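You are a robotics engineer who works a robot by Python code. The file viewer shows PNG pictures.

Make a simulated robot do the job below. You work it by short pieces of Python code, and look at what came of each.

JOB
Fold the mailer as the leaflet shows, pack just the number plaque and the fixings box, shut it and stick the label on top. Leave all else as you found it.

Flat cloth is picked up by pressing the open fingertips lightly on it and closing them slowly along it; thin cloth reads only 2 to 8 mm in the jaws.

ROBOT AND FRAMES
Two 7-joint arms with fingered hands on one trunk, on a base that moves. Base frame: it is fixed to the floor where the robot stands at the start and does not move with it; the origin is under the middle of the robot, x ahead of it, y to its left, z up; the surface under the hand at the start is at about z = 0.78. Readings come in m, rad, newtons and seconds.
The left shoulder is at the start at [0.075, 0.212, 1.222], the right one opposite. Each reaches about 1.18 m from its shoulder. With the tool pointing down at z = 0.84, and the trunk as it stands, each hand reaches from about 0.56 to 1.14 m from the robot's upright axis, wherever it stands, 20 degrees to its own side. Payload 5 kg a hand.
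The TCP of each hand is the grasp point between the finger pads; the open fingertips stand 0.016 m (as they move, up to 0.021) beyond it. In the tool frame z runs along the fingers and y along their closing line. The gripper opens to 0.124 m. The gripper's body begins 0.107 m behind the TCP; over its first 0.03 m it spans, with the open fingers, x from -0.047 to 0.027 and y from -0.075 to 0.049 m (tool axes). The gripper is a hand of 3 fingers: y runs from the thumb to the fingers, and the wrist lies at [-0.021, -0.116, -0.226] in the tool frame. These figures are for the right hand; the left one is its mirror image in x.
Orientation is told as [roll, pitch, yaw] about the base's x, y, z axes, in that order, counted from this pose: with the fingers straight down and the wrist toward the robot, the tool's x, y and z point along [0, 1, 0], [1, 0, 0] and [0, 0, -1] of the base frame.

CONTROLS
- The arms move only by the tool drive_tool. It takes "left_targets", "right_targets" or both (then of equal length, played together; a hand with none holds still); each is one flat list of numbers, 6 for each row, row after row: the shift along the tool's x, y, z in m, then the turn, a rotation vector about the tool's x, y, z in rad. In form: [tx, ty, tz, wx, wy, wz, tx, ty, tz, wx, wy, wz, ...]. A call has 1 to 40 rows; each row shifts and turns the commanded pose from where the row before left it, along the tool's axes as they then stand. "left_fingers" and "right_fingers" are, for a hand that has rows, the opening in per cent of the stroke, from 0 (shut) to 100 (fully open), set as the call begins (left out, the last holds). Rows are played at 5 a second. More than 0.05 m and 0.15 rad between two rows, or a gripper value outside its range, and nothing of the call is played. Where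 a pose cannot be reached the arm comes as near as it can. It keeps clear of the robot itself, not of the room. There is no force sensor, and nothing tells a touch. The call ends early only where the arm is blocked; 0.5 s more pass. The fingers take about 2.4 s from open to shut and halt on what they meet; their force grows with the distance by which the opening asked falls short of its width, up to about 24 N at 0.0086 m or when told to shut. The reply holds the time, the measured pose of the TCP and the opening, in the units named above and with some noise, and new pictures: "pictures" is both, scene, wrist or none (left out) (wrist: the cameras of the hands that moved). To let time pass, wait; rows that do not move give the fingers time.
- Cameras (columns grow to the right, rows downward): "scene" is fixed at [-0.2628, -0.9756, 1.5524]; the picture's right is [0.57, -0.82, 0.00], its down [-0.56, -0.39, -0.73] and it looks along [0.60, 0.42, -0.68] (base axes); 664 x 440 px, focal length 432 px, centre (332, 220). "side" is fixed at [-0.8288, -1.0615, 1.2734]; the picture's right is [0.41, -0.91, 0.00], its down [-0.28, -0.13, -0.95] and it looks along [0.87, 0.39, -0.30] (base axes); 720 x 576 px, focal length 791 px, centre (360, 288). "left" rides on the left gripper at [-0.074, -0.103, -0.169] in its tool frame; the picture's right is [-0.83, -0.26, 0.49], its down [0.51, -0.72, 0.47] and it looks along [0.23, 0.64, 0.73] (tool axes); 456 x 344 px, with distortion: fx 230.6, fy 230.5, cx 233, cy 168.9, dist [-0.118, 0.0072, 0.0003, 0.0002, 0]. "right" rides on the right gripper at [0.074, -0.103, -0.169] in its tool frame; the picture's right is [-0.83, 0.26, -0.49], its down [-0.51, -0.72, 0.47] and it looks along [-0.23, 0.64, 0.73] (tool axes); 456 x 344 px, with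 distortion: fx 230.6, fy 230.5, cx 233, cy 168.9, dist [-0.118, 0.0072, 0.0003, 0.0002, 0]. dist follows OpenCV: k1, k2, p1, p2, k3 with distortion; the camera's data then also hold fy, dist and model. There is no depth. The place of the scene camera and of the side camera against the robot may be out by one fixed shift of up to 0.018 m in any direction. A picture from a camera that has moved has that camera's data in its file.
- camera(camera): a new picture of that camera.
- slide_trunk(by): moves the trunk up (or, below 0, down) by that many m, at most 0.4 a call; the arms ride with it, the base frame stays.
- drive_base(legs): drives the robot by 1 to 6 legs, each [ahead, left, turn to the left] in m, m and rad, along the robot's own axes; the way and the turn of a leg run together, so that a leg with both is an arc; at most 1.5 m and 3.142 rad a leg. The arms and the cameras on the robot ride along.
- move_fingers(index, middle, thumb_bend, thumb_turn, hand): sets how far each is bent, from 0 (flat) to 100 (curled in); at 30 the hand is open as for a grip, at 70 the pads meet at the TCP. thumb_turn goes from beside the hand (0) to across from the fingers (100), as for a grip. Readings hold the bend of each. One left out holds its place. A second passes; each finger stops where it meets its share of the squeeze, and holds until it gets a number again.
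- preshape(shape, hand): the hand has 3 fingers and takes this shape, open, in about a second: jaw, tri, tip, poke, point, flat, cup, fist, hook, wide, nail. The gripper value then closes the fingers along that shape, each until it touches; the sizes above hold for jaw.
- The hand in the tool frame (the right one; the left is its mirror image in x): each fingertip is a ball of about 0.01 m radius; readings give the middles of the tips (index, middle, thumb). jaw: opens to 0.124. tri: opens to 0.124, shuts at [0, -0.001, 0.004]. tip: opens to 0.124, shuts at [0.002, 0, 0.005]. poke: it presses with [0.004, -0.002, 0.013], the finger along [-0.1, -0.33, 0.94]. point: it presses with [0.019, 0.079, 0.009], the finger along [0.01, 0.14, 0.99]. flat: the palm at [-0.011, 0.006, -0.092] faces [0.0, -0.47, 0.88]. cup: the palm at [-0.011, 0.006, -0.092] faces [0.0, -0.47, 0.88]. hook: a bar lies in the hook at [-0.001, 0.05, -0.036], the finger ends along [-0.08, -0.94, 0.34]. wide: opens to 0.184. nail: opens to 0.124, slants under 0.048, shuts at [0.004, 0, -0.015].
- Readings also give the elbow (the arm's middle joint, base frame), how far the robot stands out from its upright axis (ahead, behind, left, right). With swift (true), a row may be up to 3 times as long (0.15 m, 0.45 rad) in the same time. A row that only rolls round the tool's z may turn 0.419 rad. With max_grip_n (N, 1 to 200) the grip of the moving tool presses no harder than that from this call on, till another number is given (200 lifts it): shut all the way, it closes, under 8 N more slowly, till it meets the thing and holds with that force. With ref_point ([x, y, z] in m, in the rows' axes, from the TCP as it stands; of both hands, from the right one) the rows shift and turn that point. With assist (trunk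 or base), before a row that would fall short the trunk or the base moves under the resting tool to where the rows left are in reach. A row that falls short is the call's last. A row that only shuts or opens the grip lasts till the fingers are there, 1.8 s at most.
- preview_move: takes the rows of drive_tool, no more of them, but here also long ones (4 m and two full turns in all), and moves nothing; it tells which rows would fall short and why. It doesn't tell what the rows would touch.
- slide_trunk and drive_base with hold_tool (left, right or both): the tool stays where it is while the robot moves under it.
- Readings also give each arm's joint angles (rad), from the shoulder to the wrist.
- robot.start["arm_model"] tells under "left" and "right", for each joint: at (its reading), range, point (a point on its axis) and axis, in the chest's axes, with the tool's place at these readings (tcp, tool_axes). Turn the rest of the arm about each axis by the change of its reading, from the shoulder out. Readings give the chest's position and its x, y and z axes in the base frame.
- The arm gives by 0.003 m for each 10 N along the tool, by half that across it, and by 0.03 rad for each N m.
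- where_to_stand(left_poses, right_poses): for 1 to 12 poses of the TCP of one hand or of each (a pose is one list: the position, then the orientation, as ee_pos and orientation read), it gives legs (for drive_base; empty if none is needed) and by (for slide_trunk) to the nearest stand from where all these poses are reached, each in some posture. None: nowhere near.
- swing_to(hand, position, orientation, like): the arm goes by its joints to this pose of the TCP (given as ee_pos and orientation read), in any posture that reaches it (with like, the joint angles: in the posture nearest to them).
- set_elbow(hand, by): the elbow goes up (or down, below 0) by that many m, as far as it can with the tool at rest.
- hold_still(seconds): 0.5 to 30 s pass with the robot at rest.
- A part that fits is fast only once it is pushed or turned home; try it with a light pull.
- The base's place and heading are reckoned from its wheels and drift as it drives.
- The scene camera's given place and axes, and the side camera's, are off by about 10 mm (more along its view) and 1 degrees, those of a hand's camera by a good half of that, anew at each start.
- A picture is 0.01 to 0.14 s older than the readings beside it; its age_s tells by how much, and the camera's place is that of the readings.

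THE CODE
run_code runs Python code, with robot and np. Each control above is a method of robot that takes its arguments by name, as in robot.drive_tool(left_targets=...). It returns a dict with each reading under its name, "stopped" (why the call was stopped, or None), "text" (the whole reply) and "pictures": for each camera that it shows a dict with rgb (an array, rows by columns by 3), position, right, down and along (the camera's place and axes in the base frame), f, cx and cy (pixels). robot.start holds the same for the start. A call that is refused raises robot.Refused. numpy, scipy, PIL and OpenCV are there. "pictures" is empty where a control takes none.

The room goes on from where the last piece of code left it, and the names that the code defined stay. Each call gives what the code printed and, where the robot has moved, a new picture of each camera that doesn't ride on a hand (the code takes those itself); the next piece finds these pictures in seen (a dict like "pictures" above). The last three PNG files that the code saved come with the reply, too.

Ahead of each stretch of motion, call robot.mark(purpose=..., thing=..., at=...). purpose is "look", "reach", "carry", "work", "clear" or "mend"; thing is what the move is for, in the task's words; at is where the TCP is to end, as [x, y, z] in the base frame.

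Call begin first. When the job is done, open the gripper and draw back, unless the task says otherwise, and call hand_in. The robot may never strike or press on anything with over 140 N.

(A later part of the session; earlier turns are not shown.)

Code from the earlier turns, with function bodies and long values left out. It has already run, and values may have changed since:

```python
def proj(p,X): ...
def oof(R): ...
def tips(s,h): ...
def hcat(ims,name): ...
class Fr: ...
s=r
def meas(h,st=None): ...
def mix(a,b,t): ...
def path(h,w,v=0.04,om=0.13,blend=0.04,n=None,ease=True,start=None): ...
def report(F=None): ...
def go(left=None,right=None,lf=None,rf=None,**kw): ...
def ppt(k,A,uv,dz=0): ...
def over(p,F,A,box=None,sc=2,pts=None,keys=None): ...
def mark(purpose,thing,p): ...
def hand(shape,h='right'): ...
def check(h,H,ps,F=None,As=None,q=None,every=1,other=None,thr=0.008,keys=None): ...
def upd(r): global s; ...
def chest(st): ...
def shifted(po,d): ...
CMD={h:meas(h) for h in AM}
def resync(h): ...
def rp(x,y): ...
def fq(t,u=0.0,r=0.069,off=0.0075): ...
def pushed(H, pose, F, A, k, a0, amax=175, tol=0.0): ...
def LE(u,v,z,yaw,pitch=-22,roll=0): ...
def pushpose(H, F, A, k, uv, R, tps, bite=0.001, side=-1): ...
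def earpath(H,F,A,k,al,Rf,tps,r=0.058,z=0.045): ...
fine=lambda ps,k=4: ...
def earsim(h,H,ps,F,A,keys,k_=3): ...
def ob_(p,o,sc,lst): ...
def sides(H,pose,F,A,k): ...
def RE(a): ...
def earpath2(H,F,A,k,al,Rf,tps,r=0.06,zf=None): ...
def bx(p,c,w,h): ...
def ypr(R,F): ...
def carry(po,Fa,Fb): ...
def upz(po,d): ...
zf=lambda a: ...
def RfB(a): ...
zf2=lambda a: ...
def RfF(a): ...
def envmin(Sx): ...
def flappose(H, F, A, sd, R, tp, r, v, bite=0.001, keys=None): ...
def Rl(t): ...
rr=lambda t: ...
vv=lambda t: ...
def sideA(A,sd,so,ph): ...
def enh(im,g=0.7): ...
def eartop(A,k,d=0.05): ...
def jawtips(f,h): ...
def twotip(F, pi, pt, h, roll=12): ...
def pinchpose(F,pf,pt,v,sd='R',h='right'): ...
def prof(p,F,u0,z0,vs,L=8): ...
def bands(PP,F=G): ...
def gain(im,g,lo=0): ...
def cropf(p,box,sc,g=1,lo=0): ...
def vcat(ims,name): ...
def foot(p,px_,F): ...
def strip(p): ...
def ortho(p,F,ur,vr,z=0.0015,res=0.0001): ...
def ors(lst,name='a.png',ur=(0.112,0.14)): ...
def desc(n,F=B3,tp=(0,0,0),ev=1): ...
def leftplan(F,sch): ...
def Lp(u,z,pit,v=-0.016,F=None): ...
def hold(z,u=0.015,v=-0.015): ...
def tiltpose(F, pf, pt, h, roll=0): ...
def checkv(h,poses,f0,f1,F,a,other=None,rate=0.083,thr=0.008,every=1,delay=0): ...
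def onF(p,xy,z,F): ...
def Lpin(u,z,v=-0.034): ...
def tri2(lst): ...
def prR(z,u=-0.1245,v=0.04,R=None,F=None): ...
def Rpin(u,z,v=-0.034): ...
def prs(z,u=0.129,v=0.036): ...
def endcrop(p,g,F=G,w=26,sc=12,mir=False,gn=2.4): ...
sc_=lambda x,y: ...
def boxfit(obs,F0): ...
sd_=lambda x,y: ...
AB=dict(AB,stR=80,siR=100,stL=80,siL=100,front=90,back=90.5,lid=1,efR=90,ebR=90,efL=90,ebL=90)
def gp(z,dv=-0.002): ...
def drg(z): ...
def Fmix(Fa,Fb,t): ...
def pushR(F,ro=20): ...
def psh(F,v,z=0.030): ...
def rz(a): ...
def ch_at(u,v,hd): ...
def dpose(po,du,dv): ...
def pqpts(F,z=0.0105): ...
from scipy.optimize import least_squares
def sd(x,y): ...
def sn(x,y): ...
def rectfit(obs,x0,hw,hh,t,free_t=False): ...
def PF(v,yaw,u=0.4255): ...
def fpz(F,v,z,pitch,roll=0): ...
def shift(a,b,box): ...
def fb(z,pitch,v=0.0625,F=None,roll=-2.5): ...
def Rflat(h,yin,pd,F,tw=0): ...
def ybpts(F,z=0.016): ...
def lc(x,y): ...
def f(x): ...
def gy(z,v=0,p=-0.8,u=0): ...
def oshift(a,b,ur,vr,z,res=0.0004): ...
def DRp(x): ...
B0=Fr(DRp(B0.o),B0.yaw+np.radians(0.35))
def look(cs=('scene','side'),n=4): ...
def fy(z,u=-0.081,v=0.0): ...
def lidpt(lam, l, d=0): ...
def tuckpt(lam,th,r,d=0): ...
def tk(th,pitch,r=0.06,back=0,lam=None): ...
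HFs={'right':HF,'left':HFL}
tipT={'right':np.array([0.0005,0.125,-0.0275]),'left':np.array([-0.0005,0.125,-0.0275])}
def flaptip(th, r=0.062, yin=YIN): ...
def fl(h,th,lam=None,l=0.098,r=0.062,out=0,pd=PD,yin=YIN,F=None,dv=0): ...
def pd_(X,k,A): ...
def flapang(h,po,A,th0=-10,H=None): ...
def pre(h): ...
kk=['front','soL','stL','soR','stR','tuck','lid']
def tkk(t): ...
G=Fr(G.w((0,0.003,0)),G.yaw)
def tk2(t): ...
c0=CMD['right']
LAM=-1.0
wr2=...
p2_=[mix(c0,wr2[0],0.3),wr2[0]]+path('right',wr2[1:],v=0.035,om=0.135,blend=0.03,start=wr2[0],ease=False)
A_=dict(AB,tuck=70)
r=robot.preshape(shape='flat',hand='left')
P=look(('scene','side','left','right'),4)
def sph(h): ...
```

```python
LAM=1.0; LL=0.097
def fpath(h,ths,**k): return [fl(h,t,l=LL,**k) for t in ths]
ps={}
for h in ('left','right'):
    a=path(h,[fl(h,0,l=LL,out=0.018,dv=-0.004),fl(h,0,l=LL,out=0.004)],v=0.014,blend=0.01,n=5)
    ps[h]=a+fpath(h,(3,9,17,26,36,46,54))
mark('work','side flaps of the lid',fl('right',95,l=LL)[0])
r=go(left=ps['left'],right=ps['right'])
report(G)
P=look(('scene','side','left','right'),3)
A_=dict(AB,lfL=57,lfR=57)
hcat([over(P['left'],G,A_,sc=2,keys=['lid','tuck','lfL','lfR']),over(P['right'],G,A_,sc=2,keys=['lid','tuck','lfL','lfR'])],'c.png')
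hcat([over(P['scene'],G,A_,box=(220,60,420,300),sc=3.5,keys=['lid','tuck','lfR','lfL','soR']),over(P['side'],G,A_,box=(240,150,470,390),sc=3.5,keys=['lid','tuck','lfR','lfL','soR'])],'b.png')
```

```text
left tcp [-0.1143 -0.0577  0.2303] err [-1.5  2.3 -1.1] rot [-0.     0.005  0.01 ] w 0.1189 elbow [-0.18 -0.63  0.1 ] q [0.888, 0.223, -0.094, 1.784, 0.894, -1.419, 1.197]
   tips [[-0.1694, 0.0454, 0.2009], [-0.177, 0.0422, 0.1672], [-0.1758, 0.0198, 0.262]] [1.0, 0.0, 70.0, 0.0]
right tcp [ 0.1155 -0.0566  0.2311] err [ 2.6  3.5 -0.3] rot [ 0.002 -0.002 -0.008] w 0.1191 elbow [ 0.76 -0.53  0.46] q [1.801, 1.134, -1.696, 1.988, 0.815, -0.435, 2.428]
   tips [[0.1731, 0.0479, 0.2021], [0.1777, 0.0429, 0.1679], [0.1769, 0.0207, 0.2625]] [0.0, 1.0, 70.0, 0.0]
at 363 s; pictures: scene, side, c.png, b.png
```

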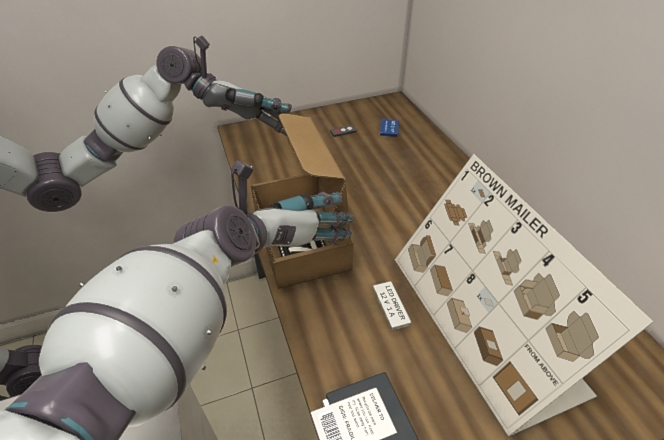

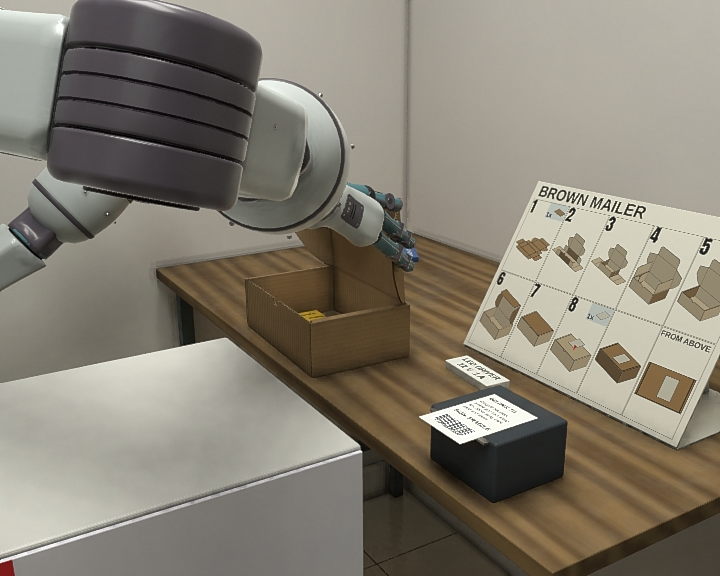

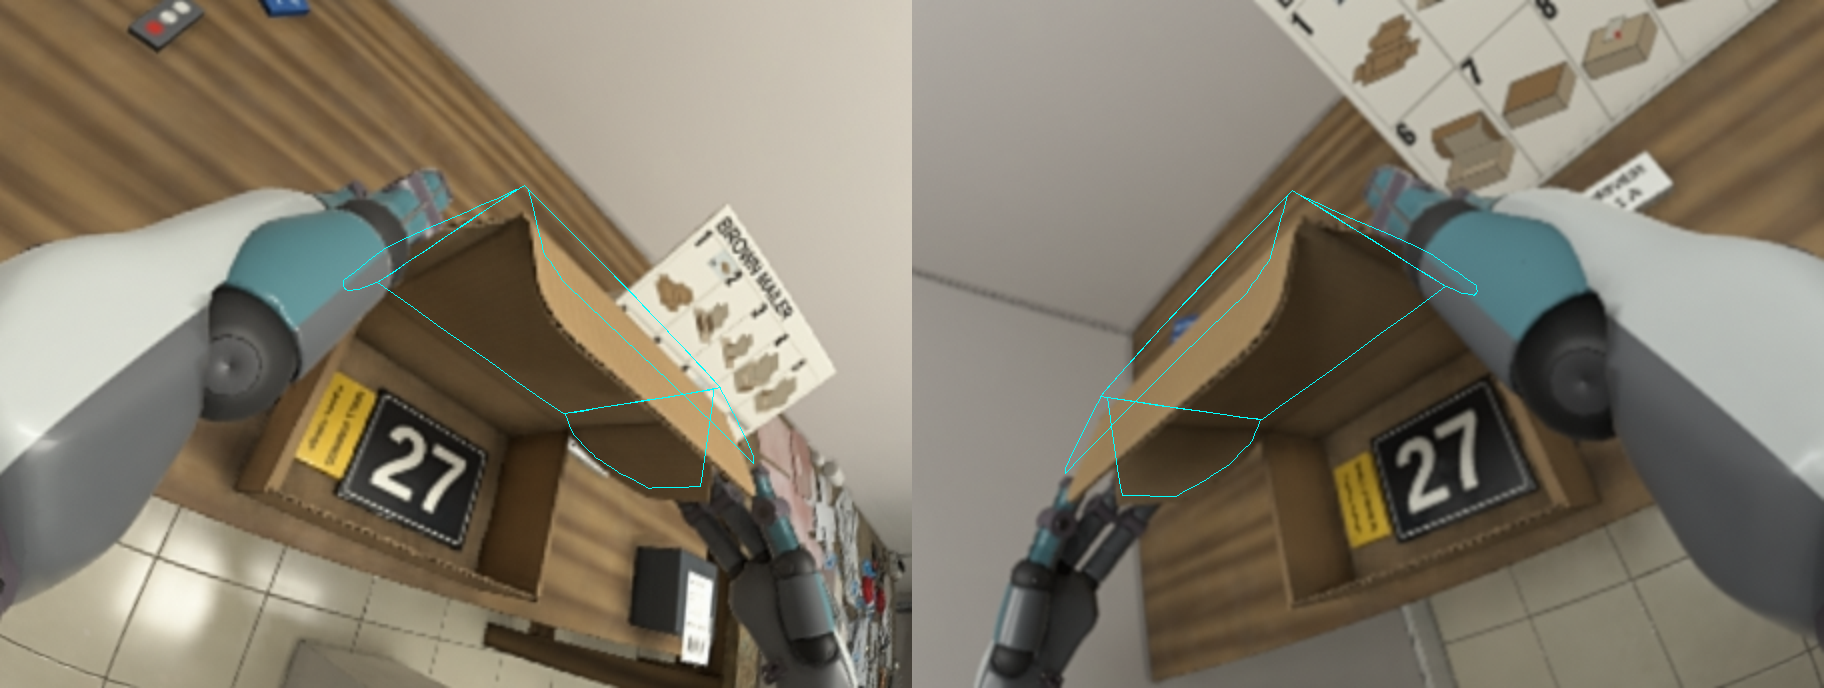

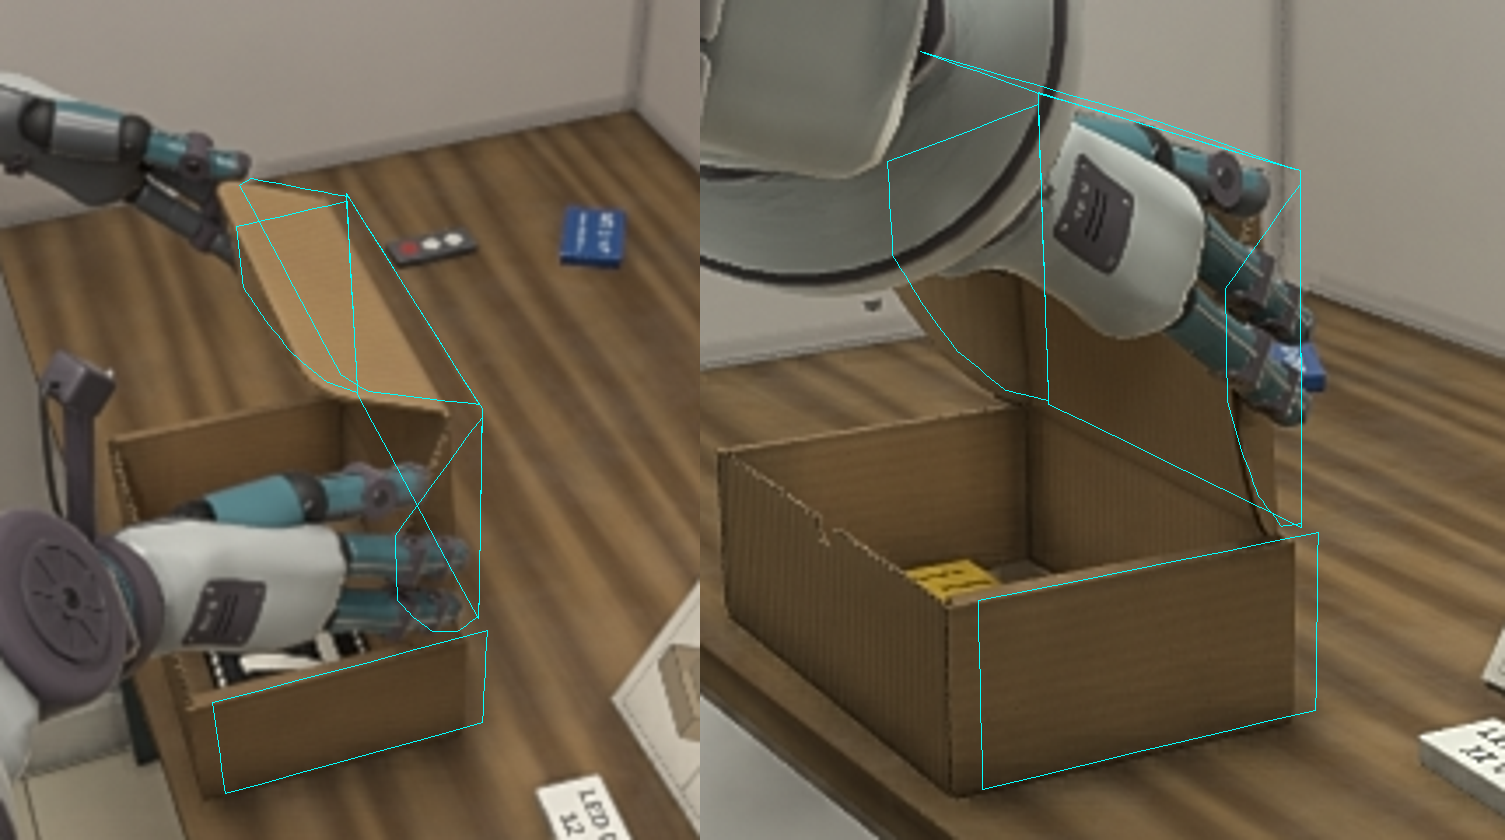

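```python
def statefit(obs,F0,A0,free=('lid',),pr=True):
    o0=B0.l(F0.o)
    def mk(x):
        A=dict(A0); A.update({k:x[3+i] for i,k in enumerate(free)})
        return Fr(B0.w((x[0],x[1],0)),B0.yaw+np.radians(x[2])),A
    def pt(k,A,uv):
        if k=='box': return np.array([uv[0]*0.135,uv[1]*0.0885,uv[2]*0.088])
        return ppt(k,A,uv)
    def f(x):
        F,A=mk(x)
        return np.concatenate([np.array(proj(p,F.w(pt(k,A,uv))))[:2].ravel()-np.array(q) for p,k,uv,q in obs])
    r_=least_squares(f,[o0[0],o0[1],np.degrees(F0.yaw-B0.yaw)]+[A0[k] for k in free],x_scale=[0.01,0.01,1]+[1]*len(free),loss='soft_l1')
    if pr: print(r_.x.round(4),free,'\n',r_.fun.round(1).reshape(-1,2).tolist())
    return mk(r_.x)
def cp(box,sc,ox=0): return lambda x,y:(box[0]+(x-ox)/sc-0.5,box[1]+y/sc-0.5)
P=look(('scene','side','left','right'),6)
hcat([cropf(P['scene'],(235,100,375,295),5,1.4),cropf(P['side'],(235,200,435,395),5,1.4)],'b.png')
hcat([cropf(P['left'],(200,90,410,280),4.5,1.5),cropf(P['right'],(46,90,256,280),4.5,1.5)],'c.png')
```

```text
at 363 s; pictures: b.png, c.png
```

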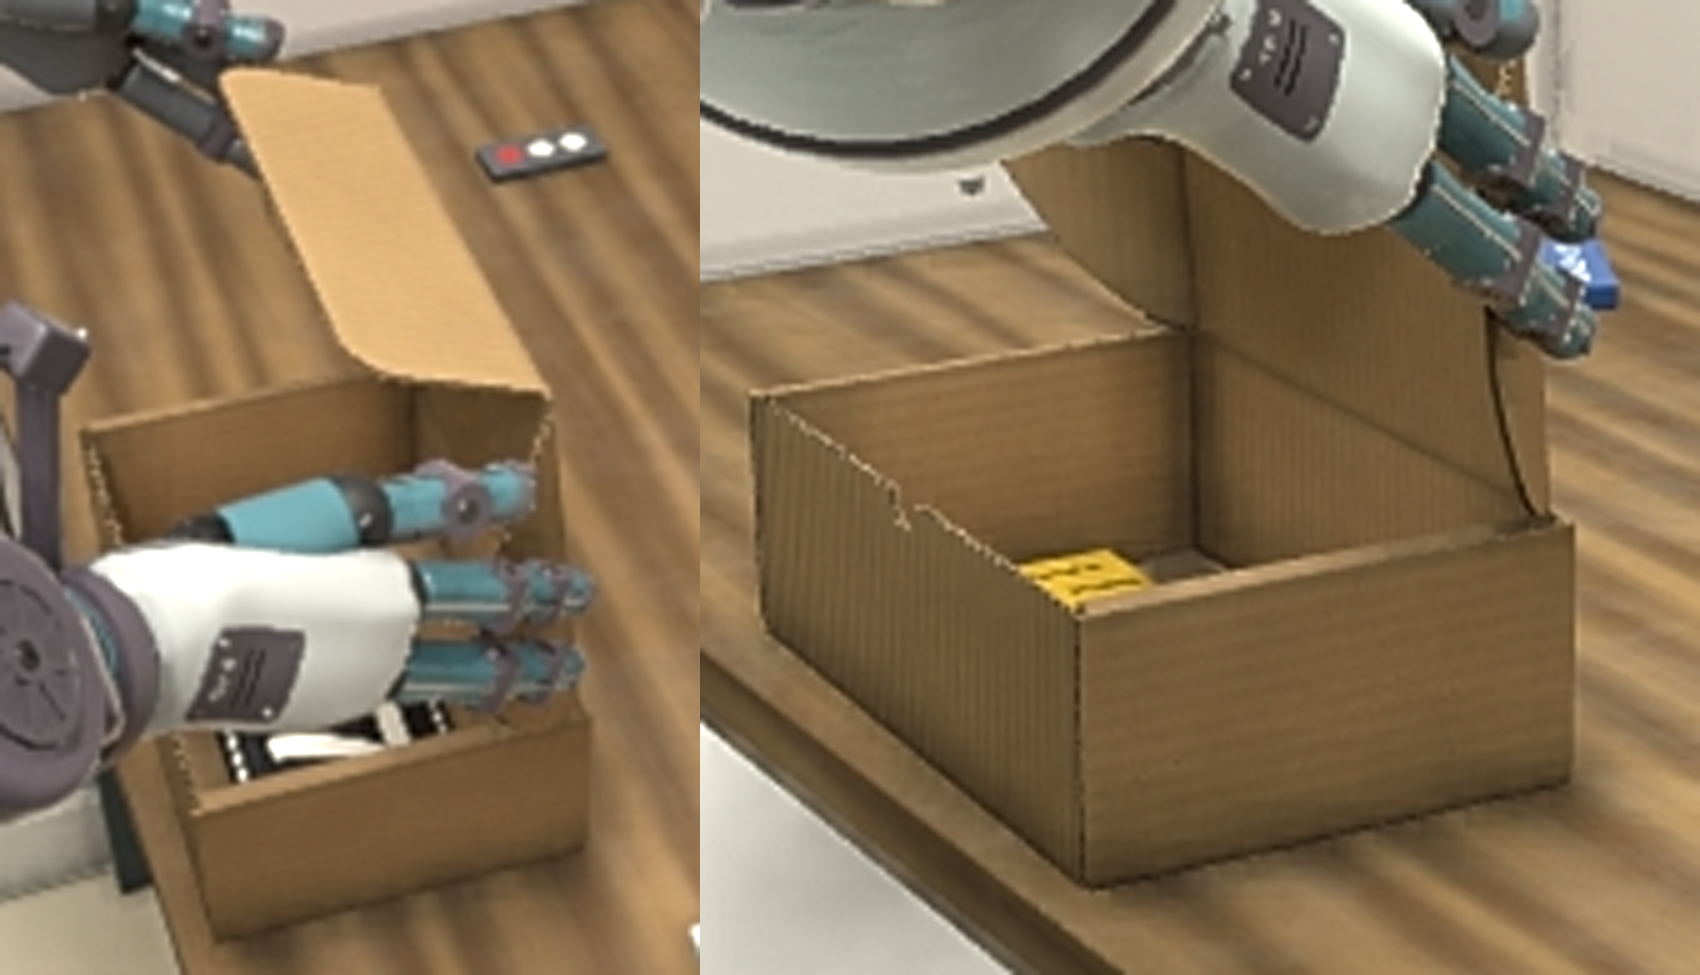

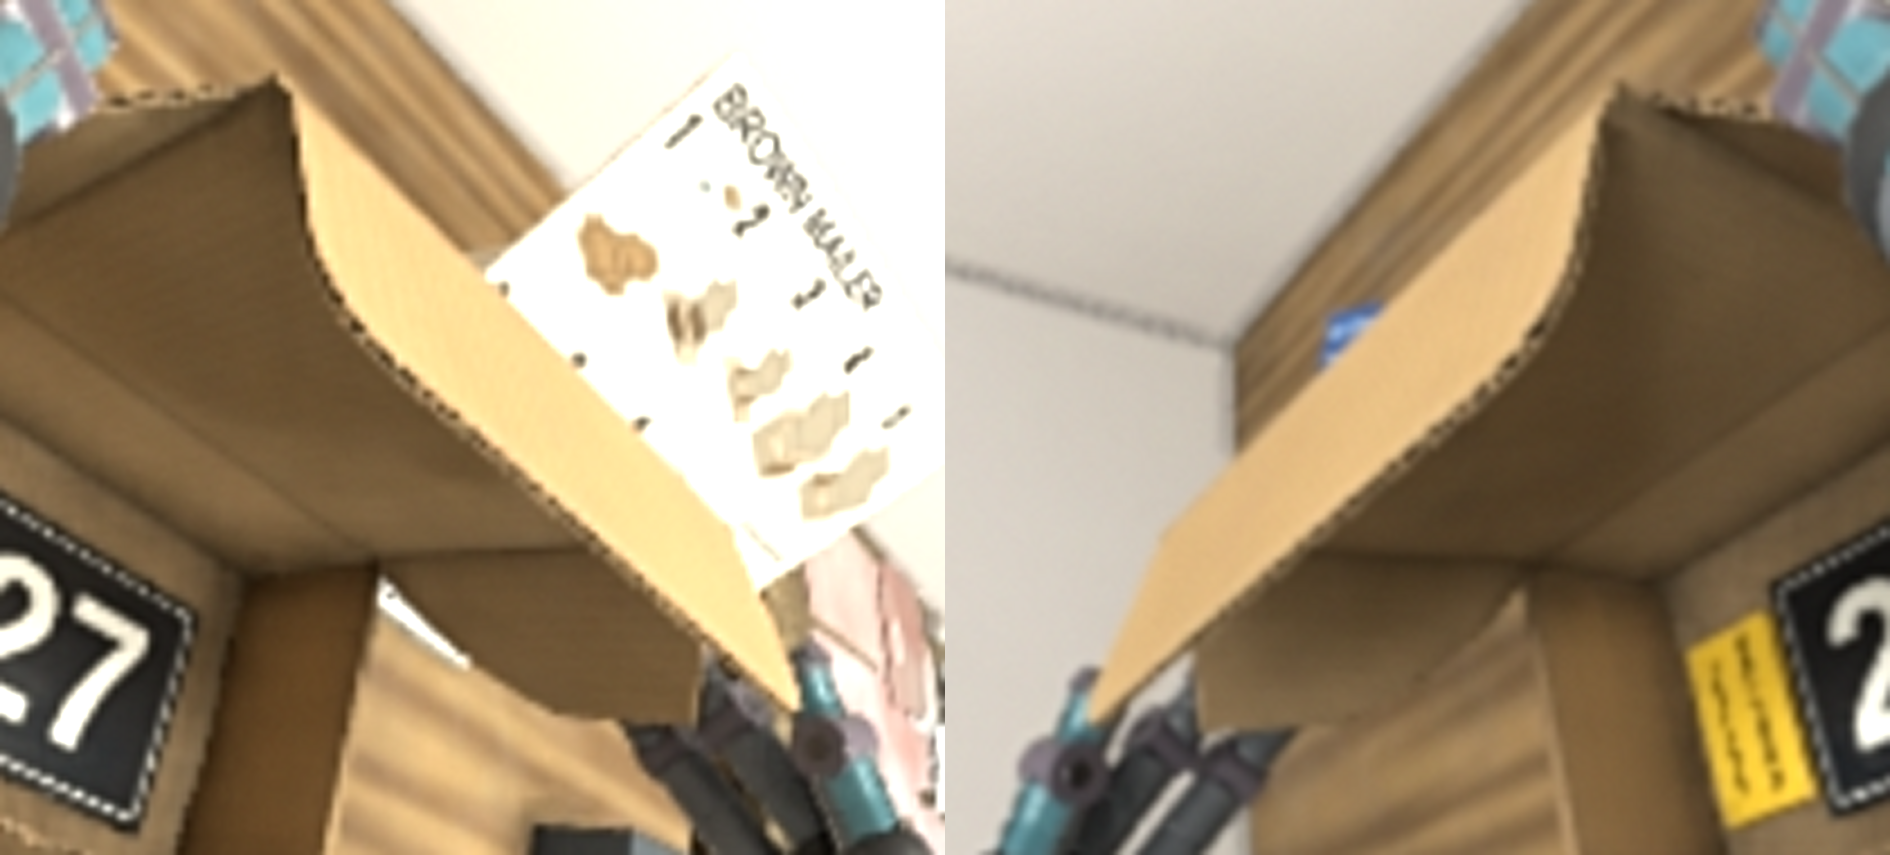

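```python
sn=cp((235,100),5); sd=cp((235,200),5,700); lc=cp((200,90),4.5); rc=cp((46,90),4.5,945)
obs=[(P['side'],'box',(-1,-1,1),sd(750,397)),(P['side'],'box',(-1,-1,0),sd(763,630)),(P['side'],'box',(1,-1,1),sd(1083,615)),(P['side'],'box',(1,-1,0),sd(1088,886)),(P['side'],'box',(1,1,1),sd(1574,525)),(P['side'],'box',(1,1,0),sd(1570,780)),
(P['scene'],'box',(-1,-1,1),sn(80,428)),(P['scene'],'box',(1,-1,1),sn(198,815)),(P['scene'],'box',(1,-1,0),sn(215,940)),(P['scene'],'box',(1,1,0),sn(585,848)),(P['scene'],'box',(1,1,1),sn(590,718)),
(P['scene'],'tuck',(0.118,0.343),sn(548,392)),(P['scene'],'tuck',(-0.118,0.343),sn(376,88)),
(P['left'],'lid',(-0.122,0.343),lc(275,78)),(P['right'],'lid',(0.122,0.343),rc(1620,88)),
(P['left'],'lfR',(0.202,0.308),lc(697,722)),(P['right'],'lfL',(-0.202,0.308),rc(1207,728)),
(P['left'],'lfR',(0.122,0.177),lc(378,558)),(P['right'],'lfL',(-0.122,0.177),rc(1528,572))]
G2,A2=statefit(obs,G,dict(AB,lfL=52,lfR=52),('lid','lfL','lfR'))
report(G2)
print(G.l(G2.o), np.degrees(G2.yaw-G.yaw))
```

```text
[ 0.1292 -0.0796 -2.0439  4.6468 38.6257 35.6388] ('lid', 'lfL', 'lfR') 
 [[-0.1, 0.6], [-0.2, 0.4], [-1.0, 2.4], [-0.5, 2.2], [0.6, 1.1], [0.7, 1.1], [-0.2, 0.1], [-0.4, 0.5], [0.3, 1.3], [1.0, 0.1], [0.9, 0.1], [0.5, 1.0], [1.0, 1.1], [-2.4, -1.2], [-0.0, 1.6], [-0.6, -0.3], [-1.3, 0.5], [-1.9, -0.4], [0.3, -2.7]]
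left tcp [-0.1128 -0.0477  0.2303] err [-1.5  2.3 -1.1] rot [-0.     0.005  0.01 ] w 0.1189 elbow [-0.18 -0.63  0.1 ] q [0.888, 0.223, -0.094, 1.784, 0.894, -1.419, 1.197]
   tips [[-0.1697, 0.0544, 0.2009], [-0.1773, 0.051, 0.1672], [-0.1757, 0.0286, 0.262]] [1.0, 0.0, 70.0, 0.0]
right tcp [ 0.1169 -0.0424  0.2311] err [ 2.6  3.5 -0.3] rot [ 0.002 -0.002 -0.008] w 0.1191 elbow [ 0.76 -0.53  0.46] q [1.801, 1.134, -1.696, 1.988, 0.815, -0.435, 2.428]
   tips [[0.1726, 0.0631, 0.2021], [0.1773, 0.0581, 0.1679], [0.1769, 0.036, 0.2625]] [0.0, 1.0, 70.0, 0.0]
[-0.00063351 -0.01205479  0.        ] -1.043949247435173
at 363 s; pictures: none, as the robot has not moved
```

```python
G=G2; AB.update(lid=4.6); LAM=5.0
for h in ('left','right'):
    m=meas(h); print(h,'meas',G.l(m[0]+m[1]@tipT[h]).round(4),'cmd',G.l(CMD[h][0]+CMD[h][1]@tipT[h]).round(4), flapang(h,m,AB,20))
    for t in (45,50,55): po=fl(h,t,l=0.1,r=0.047); print('   ',t,G.l(po[0]+po[1]@tipT[h]).round(4),flapang(h,po,AB,20))
for t in (65,75,85,88,91,94):
    po=fl('right',t,l=0.1,r=0.047); print(t,G.l(po[0]+po[1]@tipT['right']).round(4),flapang('right',po,AB,40))
seq=[(88,5,35,25),(88,15,33,28),(88,25,30,30),(88,35,27,30),(88,42,25,30),(88,48,25,30)]
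As=[dict(AB,lid=l-0.5,tuck=67,lfL=93,lfR=93) for t,l,_,_ in seq]
for h in ('left','right'):
    check(h,HFs[h],[fl(h,t,l,l=0.102,r=0.047,pd=p,yin=y) for t,l,p,y in seq],G,As,thr=0.02,keys=kk)
```

```text
left meas [-0.1764  0.0532  0.1839] cmd [-0.1736  0.0516  0.1847] (np.float64(49.0), 14)
    45 [-0.1765  0.0575  0.1863] (np.float64(45.0), 14)
    50 [-0.1713  0.0528  0.1858] (np.float64(51.0), 14)
    55 [-0.1658  0.0486  0.1855] (np.float64(56.0), 14)
right meas [0.1763 0.061  0.1847] cmd [0.1729 0.0579 0.1847] (np.float64(45.0), 14)
    45 [0.1765 0.0575 0.1863] (np.float64(45.0), 14)
    50 [0.1713 0.0528 0.1858] (np.float64(51.0), 14)
    55 [0.1658 0.0486 0.1855] (np.float64(56.0), 14)
65 [0.1537 0.0416 0.1849] (np.float64(68.0), 19)
75 [0.1461 0.0366 0.1844] (np.float64(40.0), 19)
85 [0.1384 0.0332 0.1841] (np.float64(40.0), 19)
88 [0.1359 0.0324 0.1841] (np.float64(40.0), 19)
91 [0.1335 0.0318 0.184 ] (np.float64(40.0), 19)
94 [0.131  0.0313 0.184 ] (np.float64(40.0), 19)
0  m0.57 q [ 0.9  0.2 -0.1  1.9  0.9 -1.4  1.2] el [-0.16 -0.64  0.09] {'tuck': (12, 29, 'in')}
1  m0.60 q [ 0.8  0.2 -0.1  1.9  0.9 -1.4  1.2] el [-0.17 -0.66  0.08] {'tuck': (11, 29, 'in')}
2  m0.63 q [ 0.7  0.2 -0.1  1.9  1.  -1.4  1.1] el [-0.17 -0.69  0.07] {'tuck': (13, 29, 'in')}
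3  m0.62 q [ 0.7  0.2 -0.1  1.9  1.  -1.3  1. ] el [-0.16 -0.71  0.06] {'tuck': (14, 29, 'in')}
4  m0.61 q [ 0.6  0.2 -0.   1.9  1.1 -1.3  0.9] el [-0.16 -0.73  0.05] {'soL': (14, 9, 'out'), 'stL': (12, 9, 'out'), 'tuck': (15, 29, 'in')}
5  m0.61 q [ 0.6  0.2 -0.   1.9  1.1 -1.2  0.9] el [-0.16 -0.74  0.05] {'soL': (3, 9, 'out'), 'stL': (1, 9, 'out'), 'tuck': (15, 29, 'in'), 'lid': (19, 29, 'in')}
0  m0.42 q [ 1.7  1.1 -1.6  2.1  0.7 -0.5  2.6] el [ 0.75 -0.51  0.44] {'tuck': (12, 29, 'in')}
1  m0.43 q [ 1.7  1.1 -1.6  2.1  0.6 -0.5  2.6] el [ 0.76 -0.53  0.43] {'tuck': (11, 29, 'in')}
2  m0.38 q [ 1.6  1.2 -1.6  2.1  0.5 -0.4  2.6] el [ 0.77 -0.55  0.41] {'tuck': (13, 29, 'in')}
3  m0.27 q [ 1.4  1.2 -1.5  2.1  0.3 -0.4  2.7] el [ 0.77 -0.56  0.39] {'tuck': (14, 29, 'in')}
4  m0.20 q [ 1.3  1.2 -1.4  2.1  0.1 -0.4  2.8] el [ 0.78 -0.57  0.37] {'soR': (14, 9, 'out'), 'stR': (12, 9, 'out'), 'tuck': (15, 29, 'in')}
5  m0.18 q [ 1.3  1.1 -1.4  2.1  0.1 -0.4  2.8] el [ 0.77 -0.57  0.36] {'cab': (10, 46), 'soR': (3, 9, 'out'), 'stR': (1, 9, 'out'), 'tuck': (15, 29, 'in'), 'lid': (19, 29, 'in')}
at 363 s; pictures: none, as the robot has not moved
```

```python
ps={}
for h in ('left','right'):
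    ps[h]=[fl(h,t,l=0.1,r=0.047,yin=25+(t-55)*0.08) for t in (55,63,72,81,88,93)]
r=go(left=ps['left'],right=ps['right'])
report(G)
P=look(('scene','side','left','right'),4)
A_=dict(AB,lfL=92,lfR=92)
hcat([over(P['left'],G,A_,sc=2,keys=['lid','tuck','lfL','lfR']),over(P['right'],G,A_,sc=2,keys=['lid','tuck','lfL','lfR'])],'c.png')
hcat([over(P['scene'],G,A_,box=(220,80,400,300),sc=4,keys=['lid','tuck','lfR','lfL','soR']),over(P['side'],G,A_,box=(230,160,450,390),sc=3.8,keys=['lid','tuck','lfR','lfL','soR'])],'b.png')
```

```text
left tcp [-0.0765 -0.0725  0.2301] err [ 0.4  1.9 -0.6] rot [-0.001  0.005  0.018] w 0.0 elbow [-0.17 -0.63  0.09] q [0.864, 0.218, -0.131, 1.838, 0.913, -1.433, 1.204]
   tips [[-0.1339, 0.0368, 0.1999], [-0.1382, 0.0296, 0.1687], [-0.1345, 0.0077, 0.2617]] [0.0, 0.0, 70.0, 0.0]
right tcp [ 0.0786 -0.0733  0.2308] err [1.7 1.1 0.1] rot [-0.002 -0.008 -0.012] w 0.0002 elbow [ 0.76 -0.51  0.45] q [1.778, 1.101, -1.679, 2.054, 0.719, -0.494, 2.519]
   tips [[0.1338, 0.036, 0.2001], [0.1363, 0.0288, 0.1676], [0.136, 0.007, 0.2623]] [0.0, 1.0, 70.0, 0.0]
at 365 s; pictures: scene, side, c.png, b.png
```

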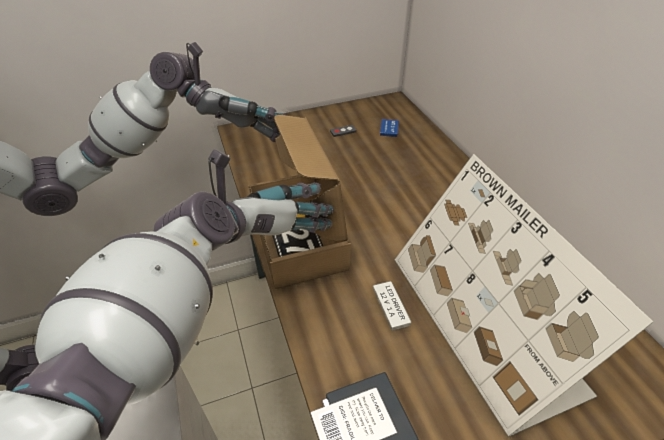

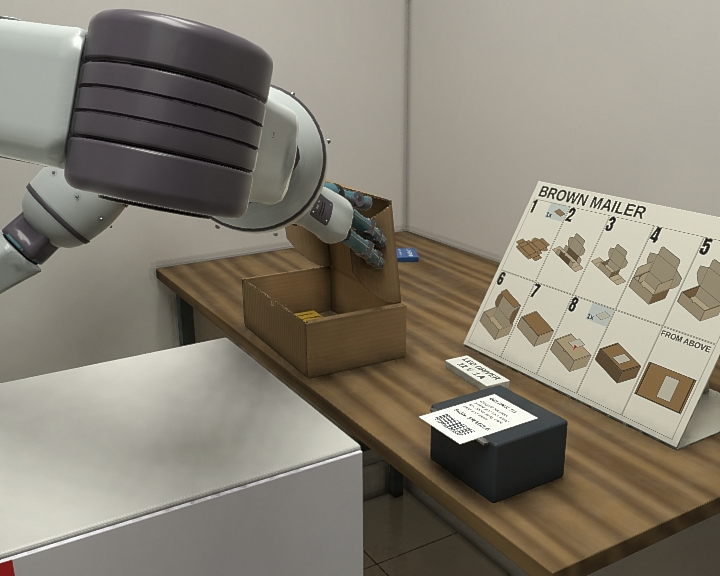

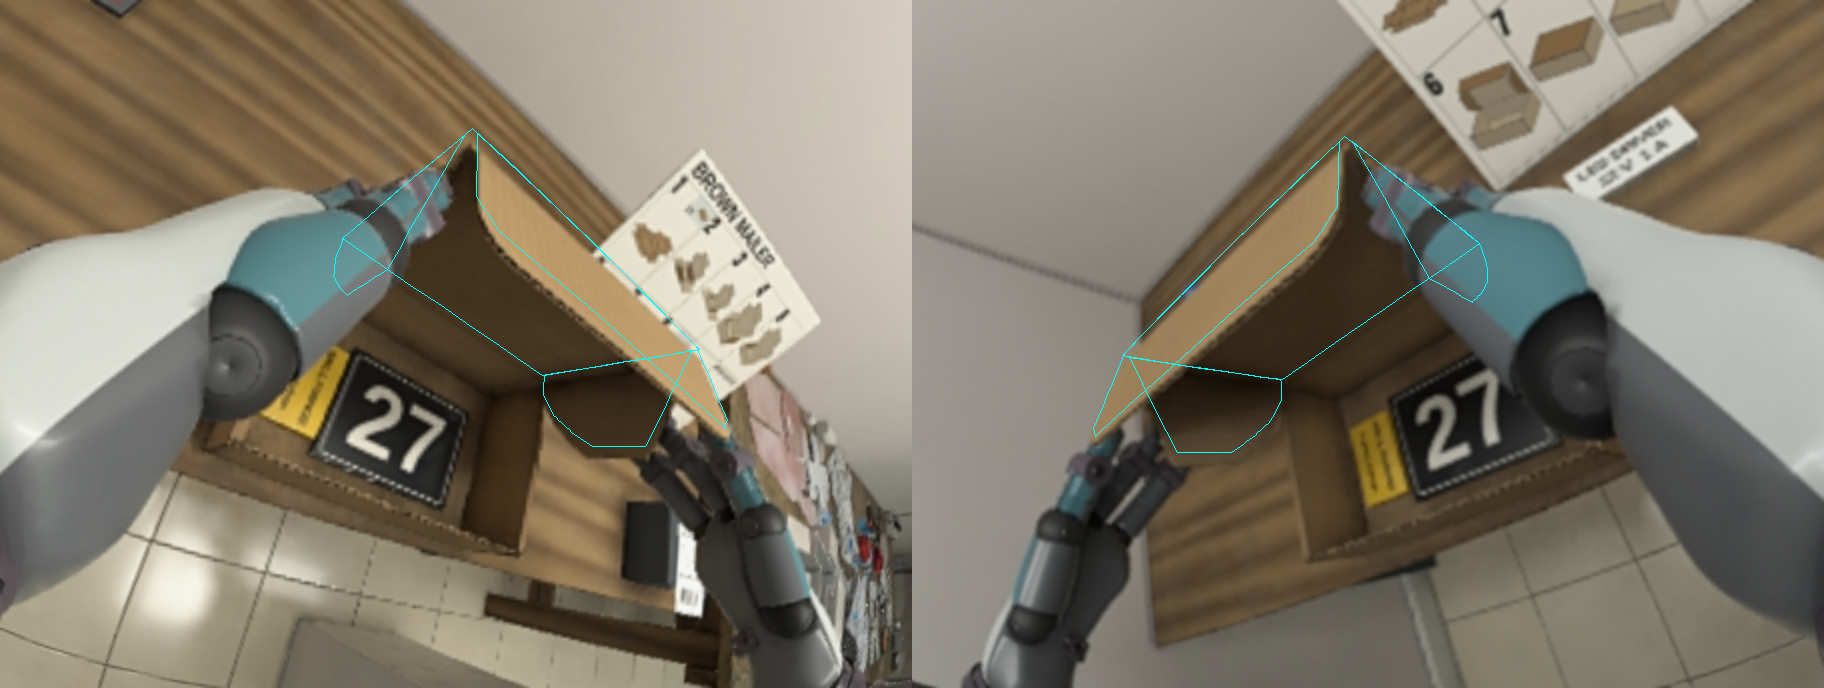

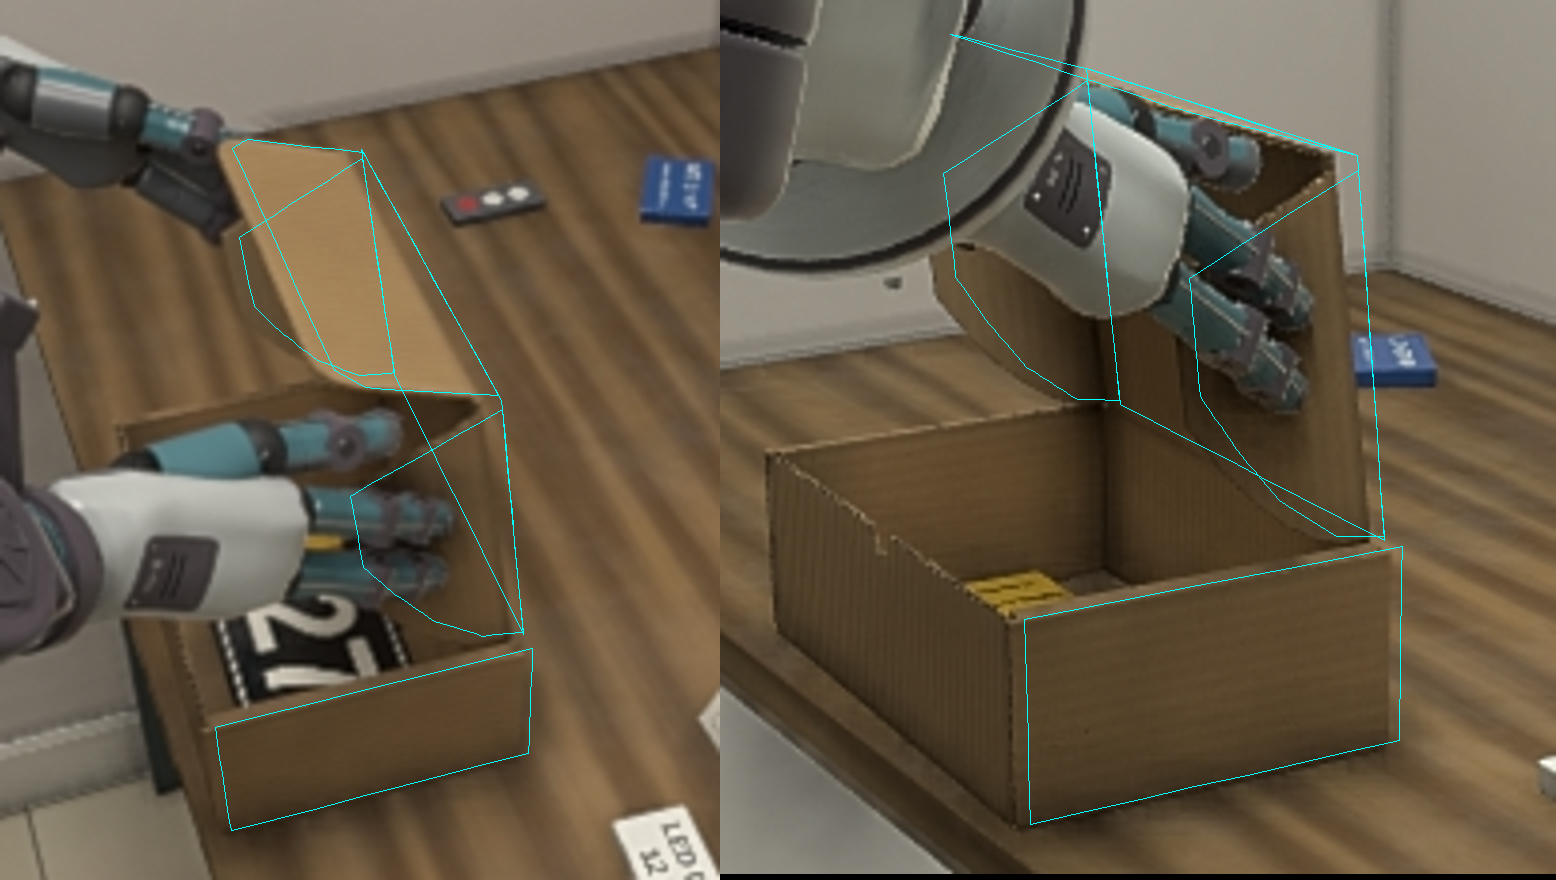

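```python
P=look(('scene','side','left','right'),6)
hcat([cropf(P['scene'],(235,100,375,295),5,1.5),cropf(P['side'],(235,185,435,385),5,1.6)],'b.png')
hcat([cropf(P['left'],(190,60,400,290),4.5,1.8),cropf(P['right'],(56,60,266,290),4.5,1.8)],'c.png')
```

```text
at 365 s; pictures: b.png, c.png
```

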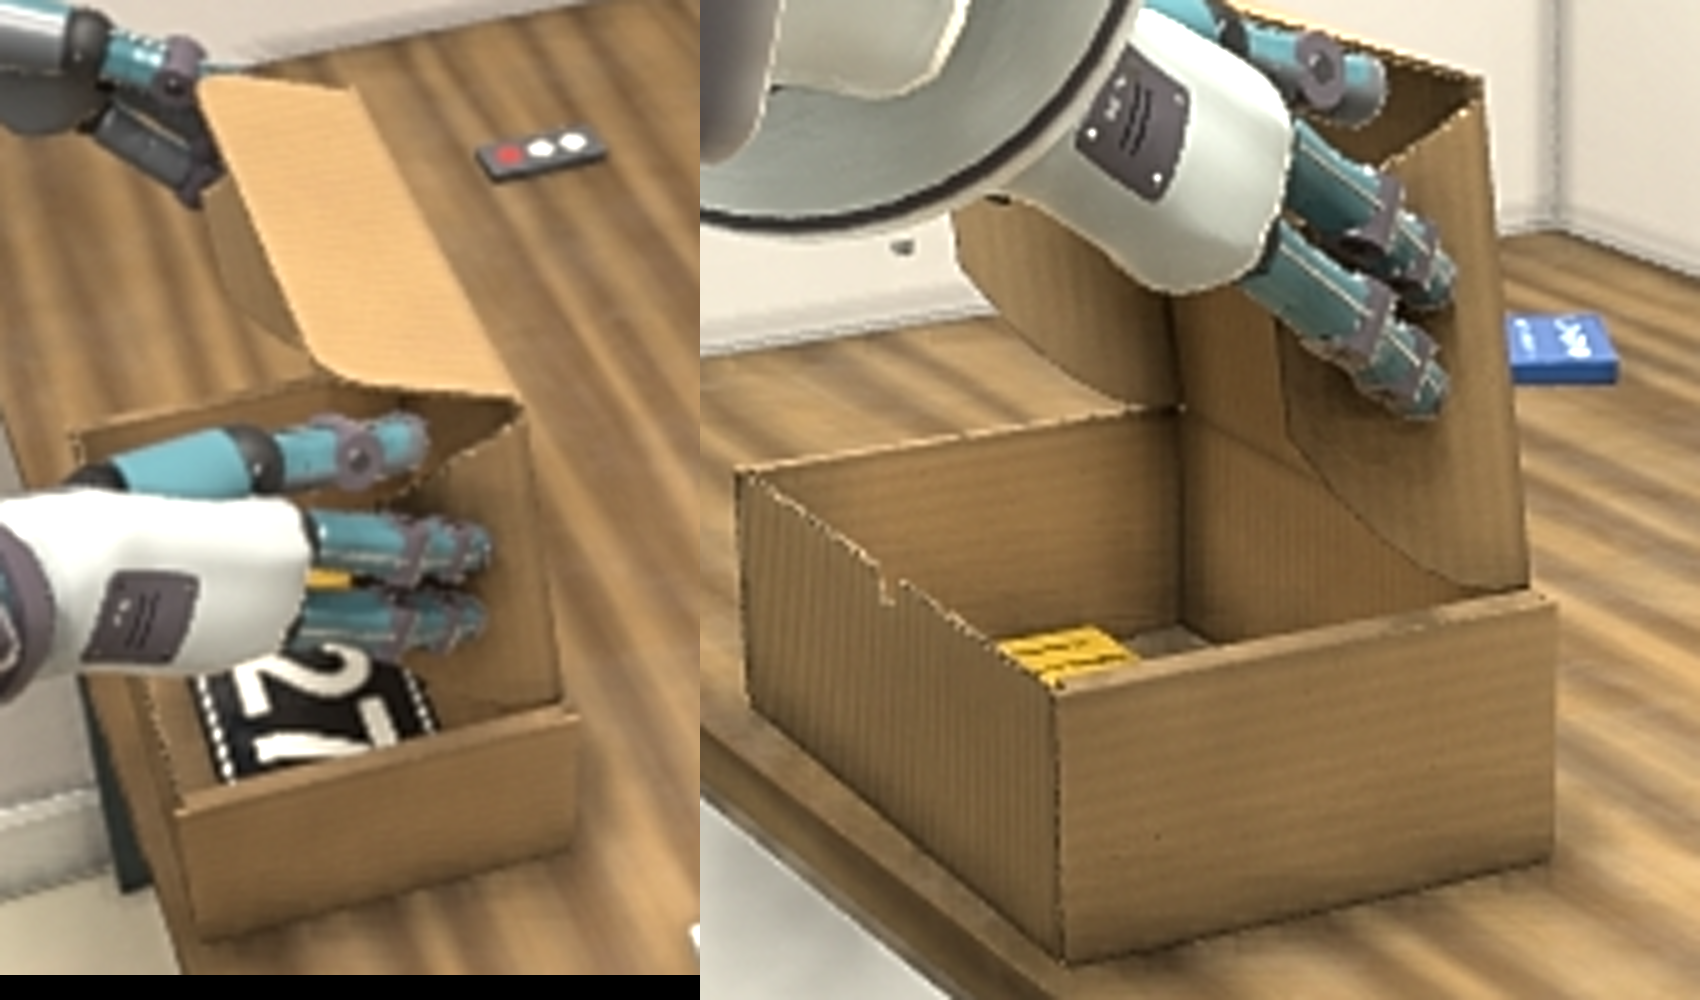

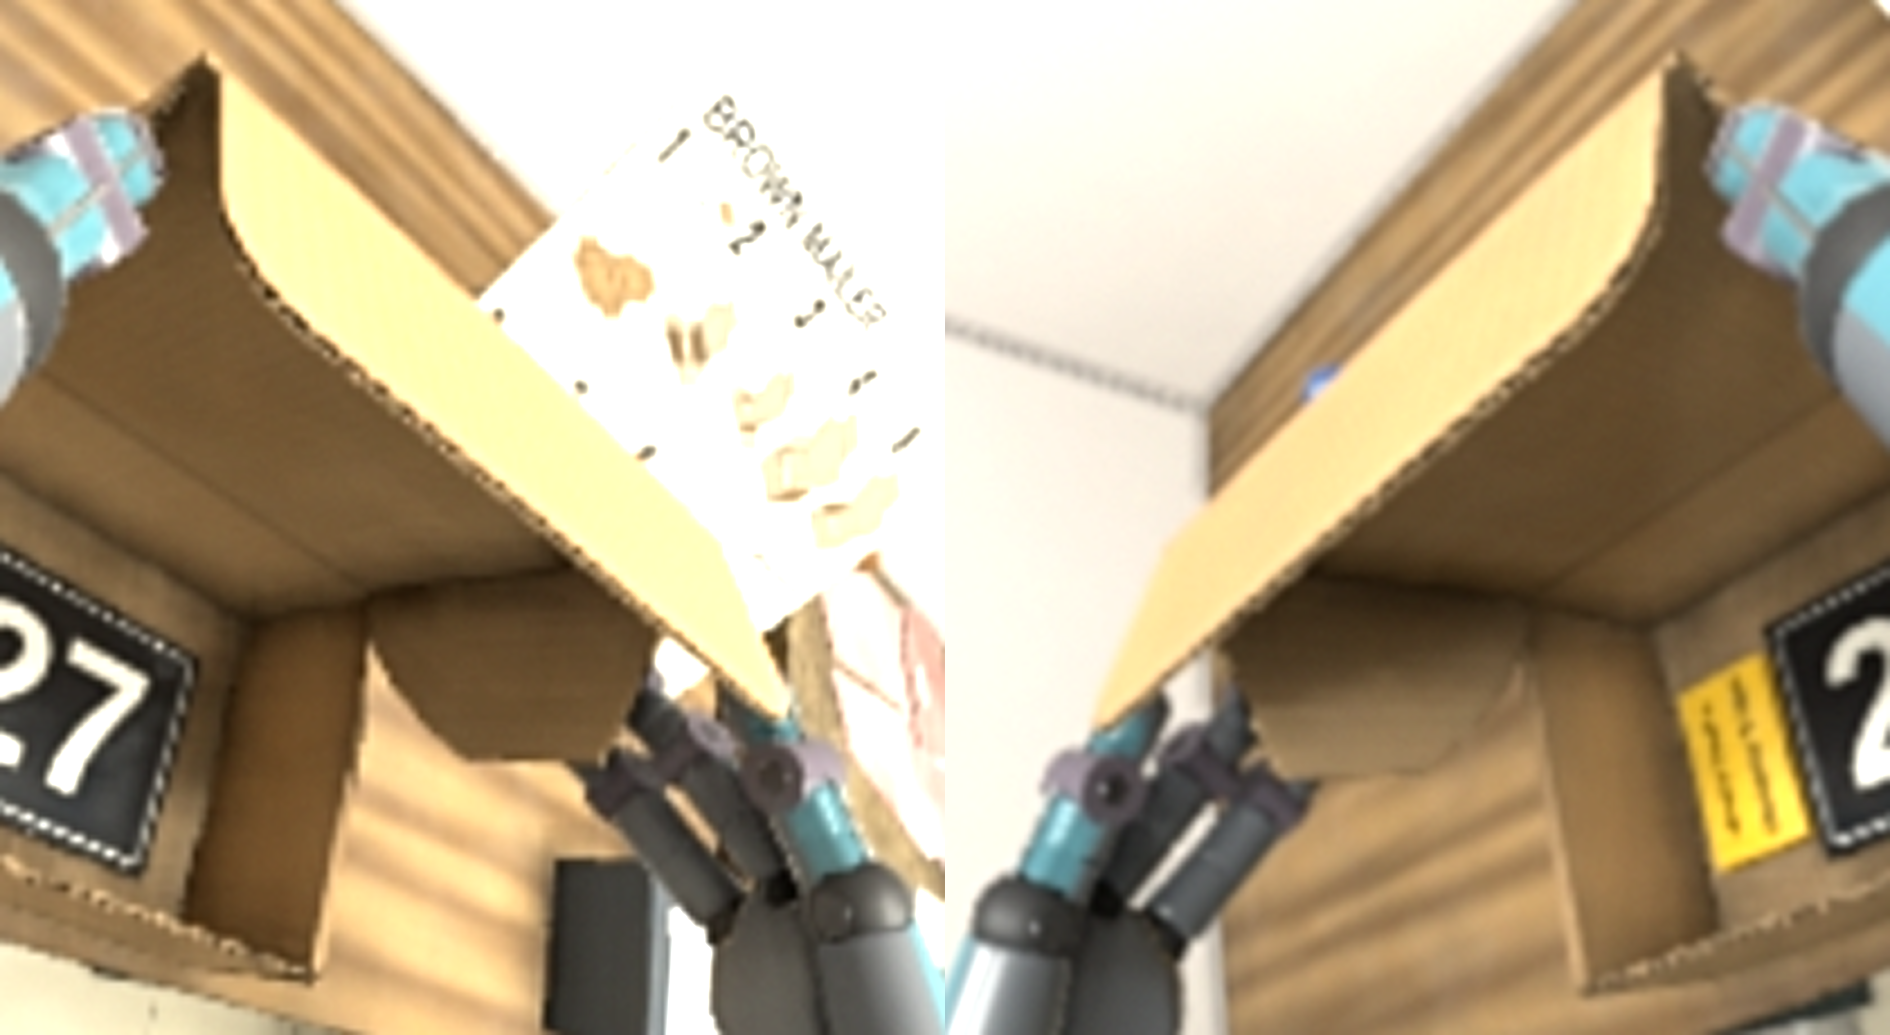

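```python
sn=cp((235,100),5); sd=cp((235,185),5,700); lc=cp((190,60),4.5); rc=cp((56,60),4.5,945)
obs=[(P['side'],'box',(-1,-1,1),sd(734,470)),(P['side'],'box',(-1,-1,0),sd(748,708)),(P['side'],'box',(1,-1,1),sd(1060,694)),(P['side'],'box',(1,-1,0),sd(1067,966)),(P['side'],'box',(1,1,1),sd(1557,602)),(P['side'],'box',(1,1,0),sd(1553,858)),
(P['scene'],'box',(-1,-1,1),sn(70,432)),(P['scene'],'box',(1,-1,1),sn(183,817)),(P['scene'],'box',(1,-1,0),sn(200,940)),(P['scene'],'box',(1,1,0),sn(573,850)),(P['scene'],'box',(1,1,1),sn(578,718)),
(P['scene'],'tuck',(0.118,0.343),sn(520,396)),(P['scene'],'tuck',(-0.118,0.343),sn(350,90)),(P['side'],'lid',(0.122,0.343),sd(1482,78)),
(P['left'],'lid',(-0.122,0.343),lc(205,55)),(P['right'],'lid',(0.122,0.343),rc(1676,55)),
(P['left'],'lfR',(0.202,0.308),lc(600,758)),(P['right'],'lfL',(-0.202,0.308),rc(1283,775)),
(P['left'],'lfR',(0.202,0.258),lc(462,758)),(P['right'],'lfL',(-0.202,0.258),rc(1432,768)),
(P['side'],'lfR',(0.202,0.258),sd(1288,435)),(P['side'],'lfL',(-0.202,0.258),sd(958,265)),
(P['left'],'lfR',(0.122,0.177),lc(366,595)),(P['right'],'lfL',(-0.122,0.177),rc(1532,602))]
G2,A2=statefit(obs,G,dict(AB,lfL=88,lfR=88),('lid','lfL','lfR'))
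report(G2)
```

```text
[ 1.27600e-01 -8.54000e-02 -2.02650e+00  6.30400e+00  9.45193e+01
  9.09725e+01] ('lid', 'lfL', 'lfR') 
 [[-0.3, 1.3], [-0.6, 0.1], [-0.3, 2.1], [-0.2, 1.7], [0.4, 1.1], [0.6, 0.9], [-0.6, -0.5], [-0.3, 0.3], [0.5, 1.5], [0.8, -0.1], [0.6, 0.3], [0.6, 1.1], [1.5, 1.4], [0.4, 1.8], [-2.6, -2.1], [0.1, 3.7], [-2.2, 1.3], [4.7, 0.4], [2.1, 0.2], [-1.4, 0.4], [-0.3, -4.7], [2.5, -2.4], [0.5, -1.9], [-1.5, -0.5]]
left tcp [-0.0751 -0.0666  0.2301] err [ 0.4  1.9 -0.6] rot [-0.001  0.005  0.018] w 0.0 elbow [-0.17 -0.63  0.09] q [0.864, 0.218, -0.131, 1.838, 0.913, -1.433, 1.204]
   tips [[-0.1325, 0.0427, 0.1999], [-0.1367, 0.0356, 0.1687], [-0.133, 0.0136, 0.2617]] [0.0, 0.0, 70.0, 0.0]
right tcp [ 0.08   -0.0674  0.2308] err [1.7 1.1 0.1] rot [-0.002 -0.008 -0.012] w 0.0002 elbow [ 0.76 -0.51  0.45] q [1.778, 1.101, -1.679, 2.054, 0.719, -0.494, 2.519]
   tips [[0.1352, 0.0418, 0.2001], [0.1377, 0.0347, 0.1676], [0.1374, 0.0129, 0.2623]] [0.0, 1.0, 70.0, 0.0]
at 365 s; pictures: none, as the robot has not moved
```

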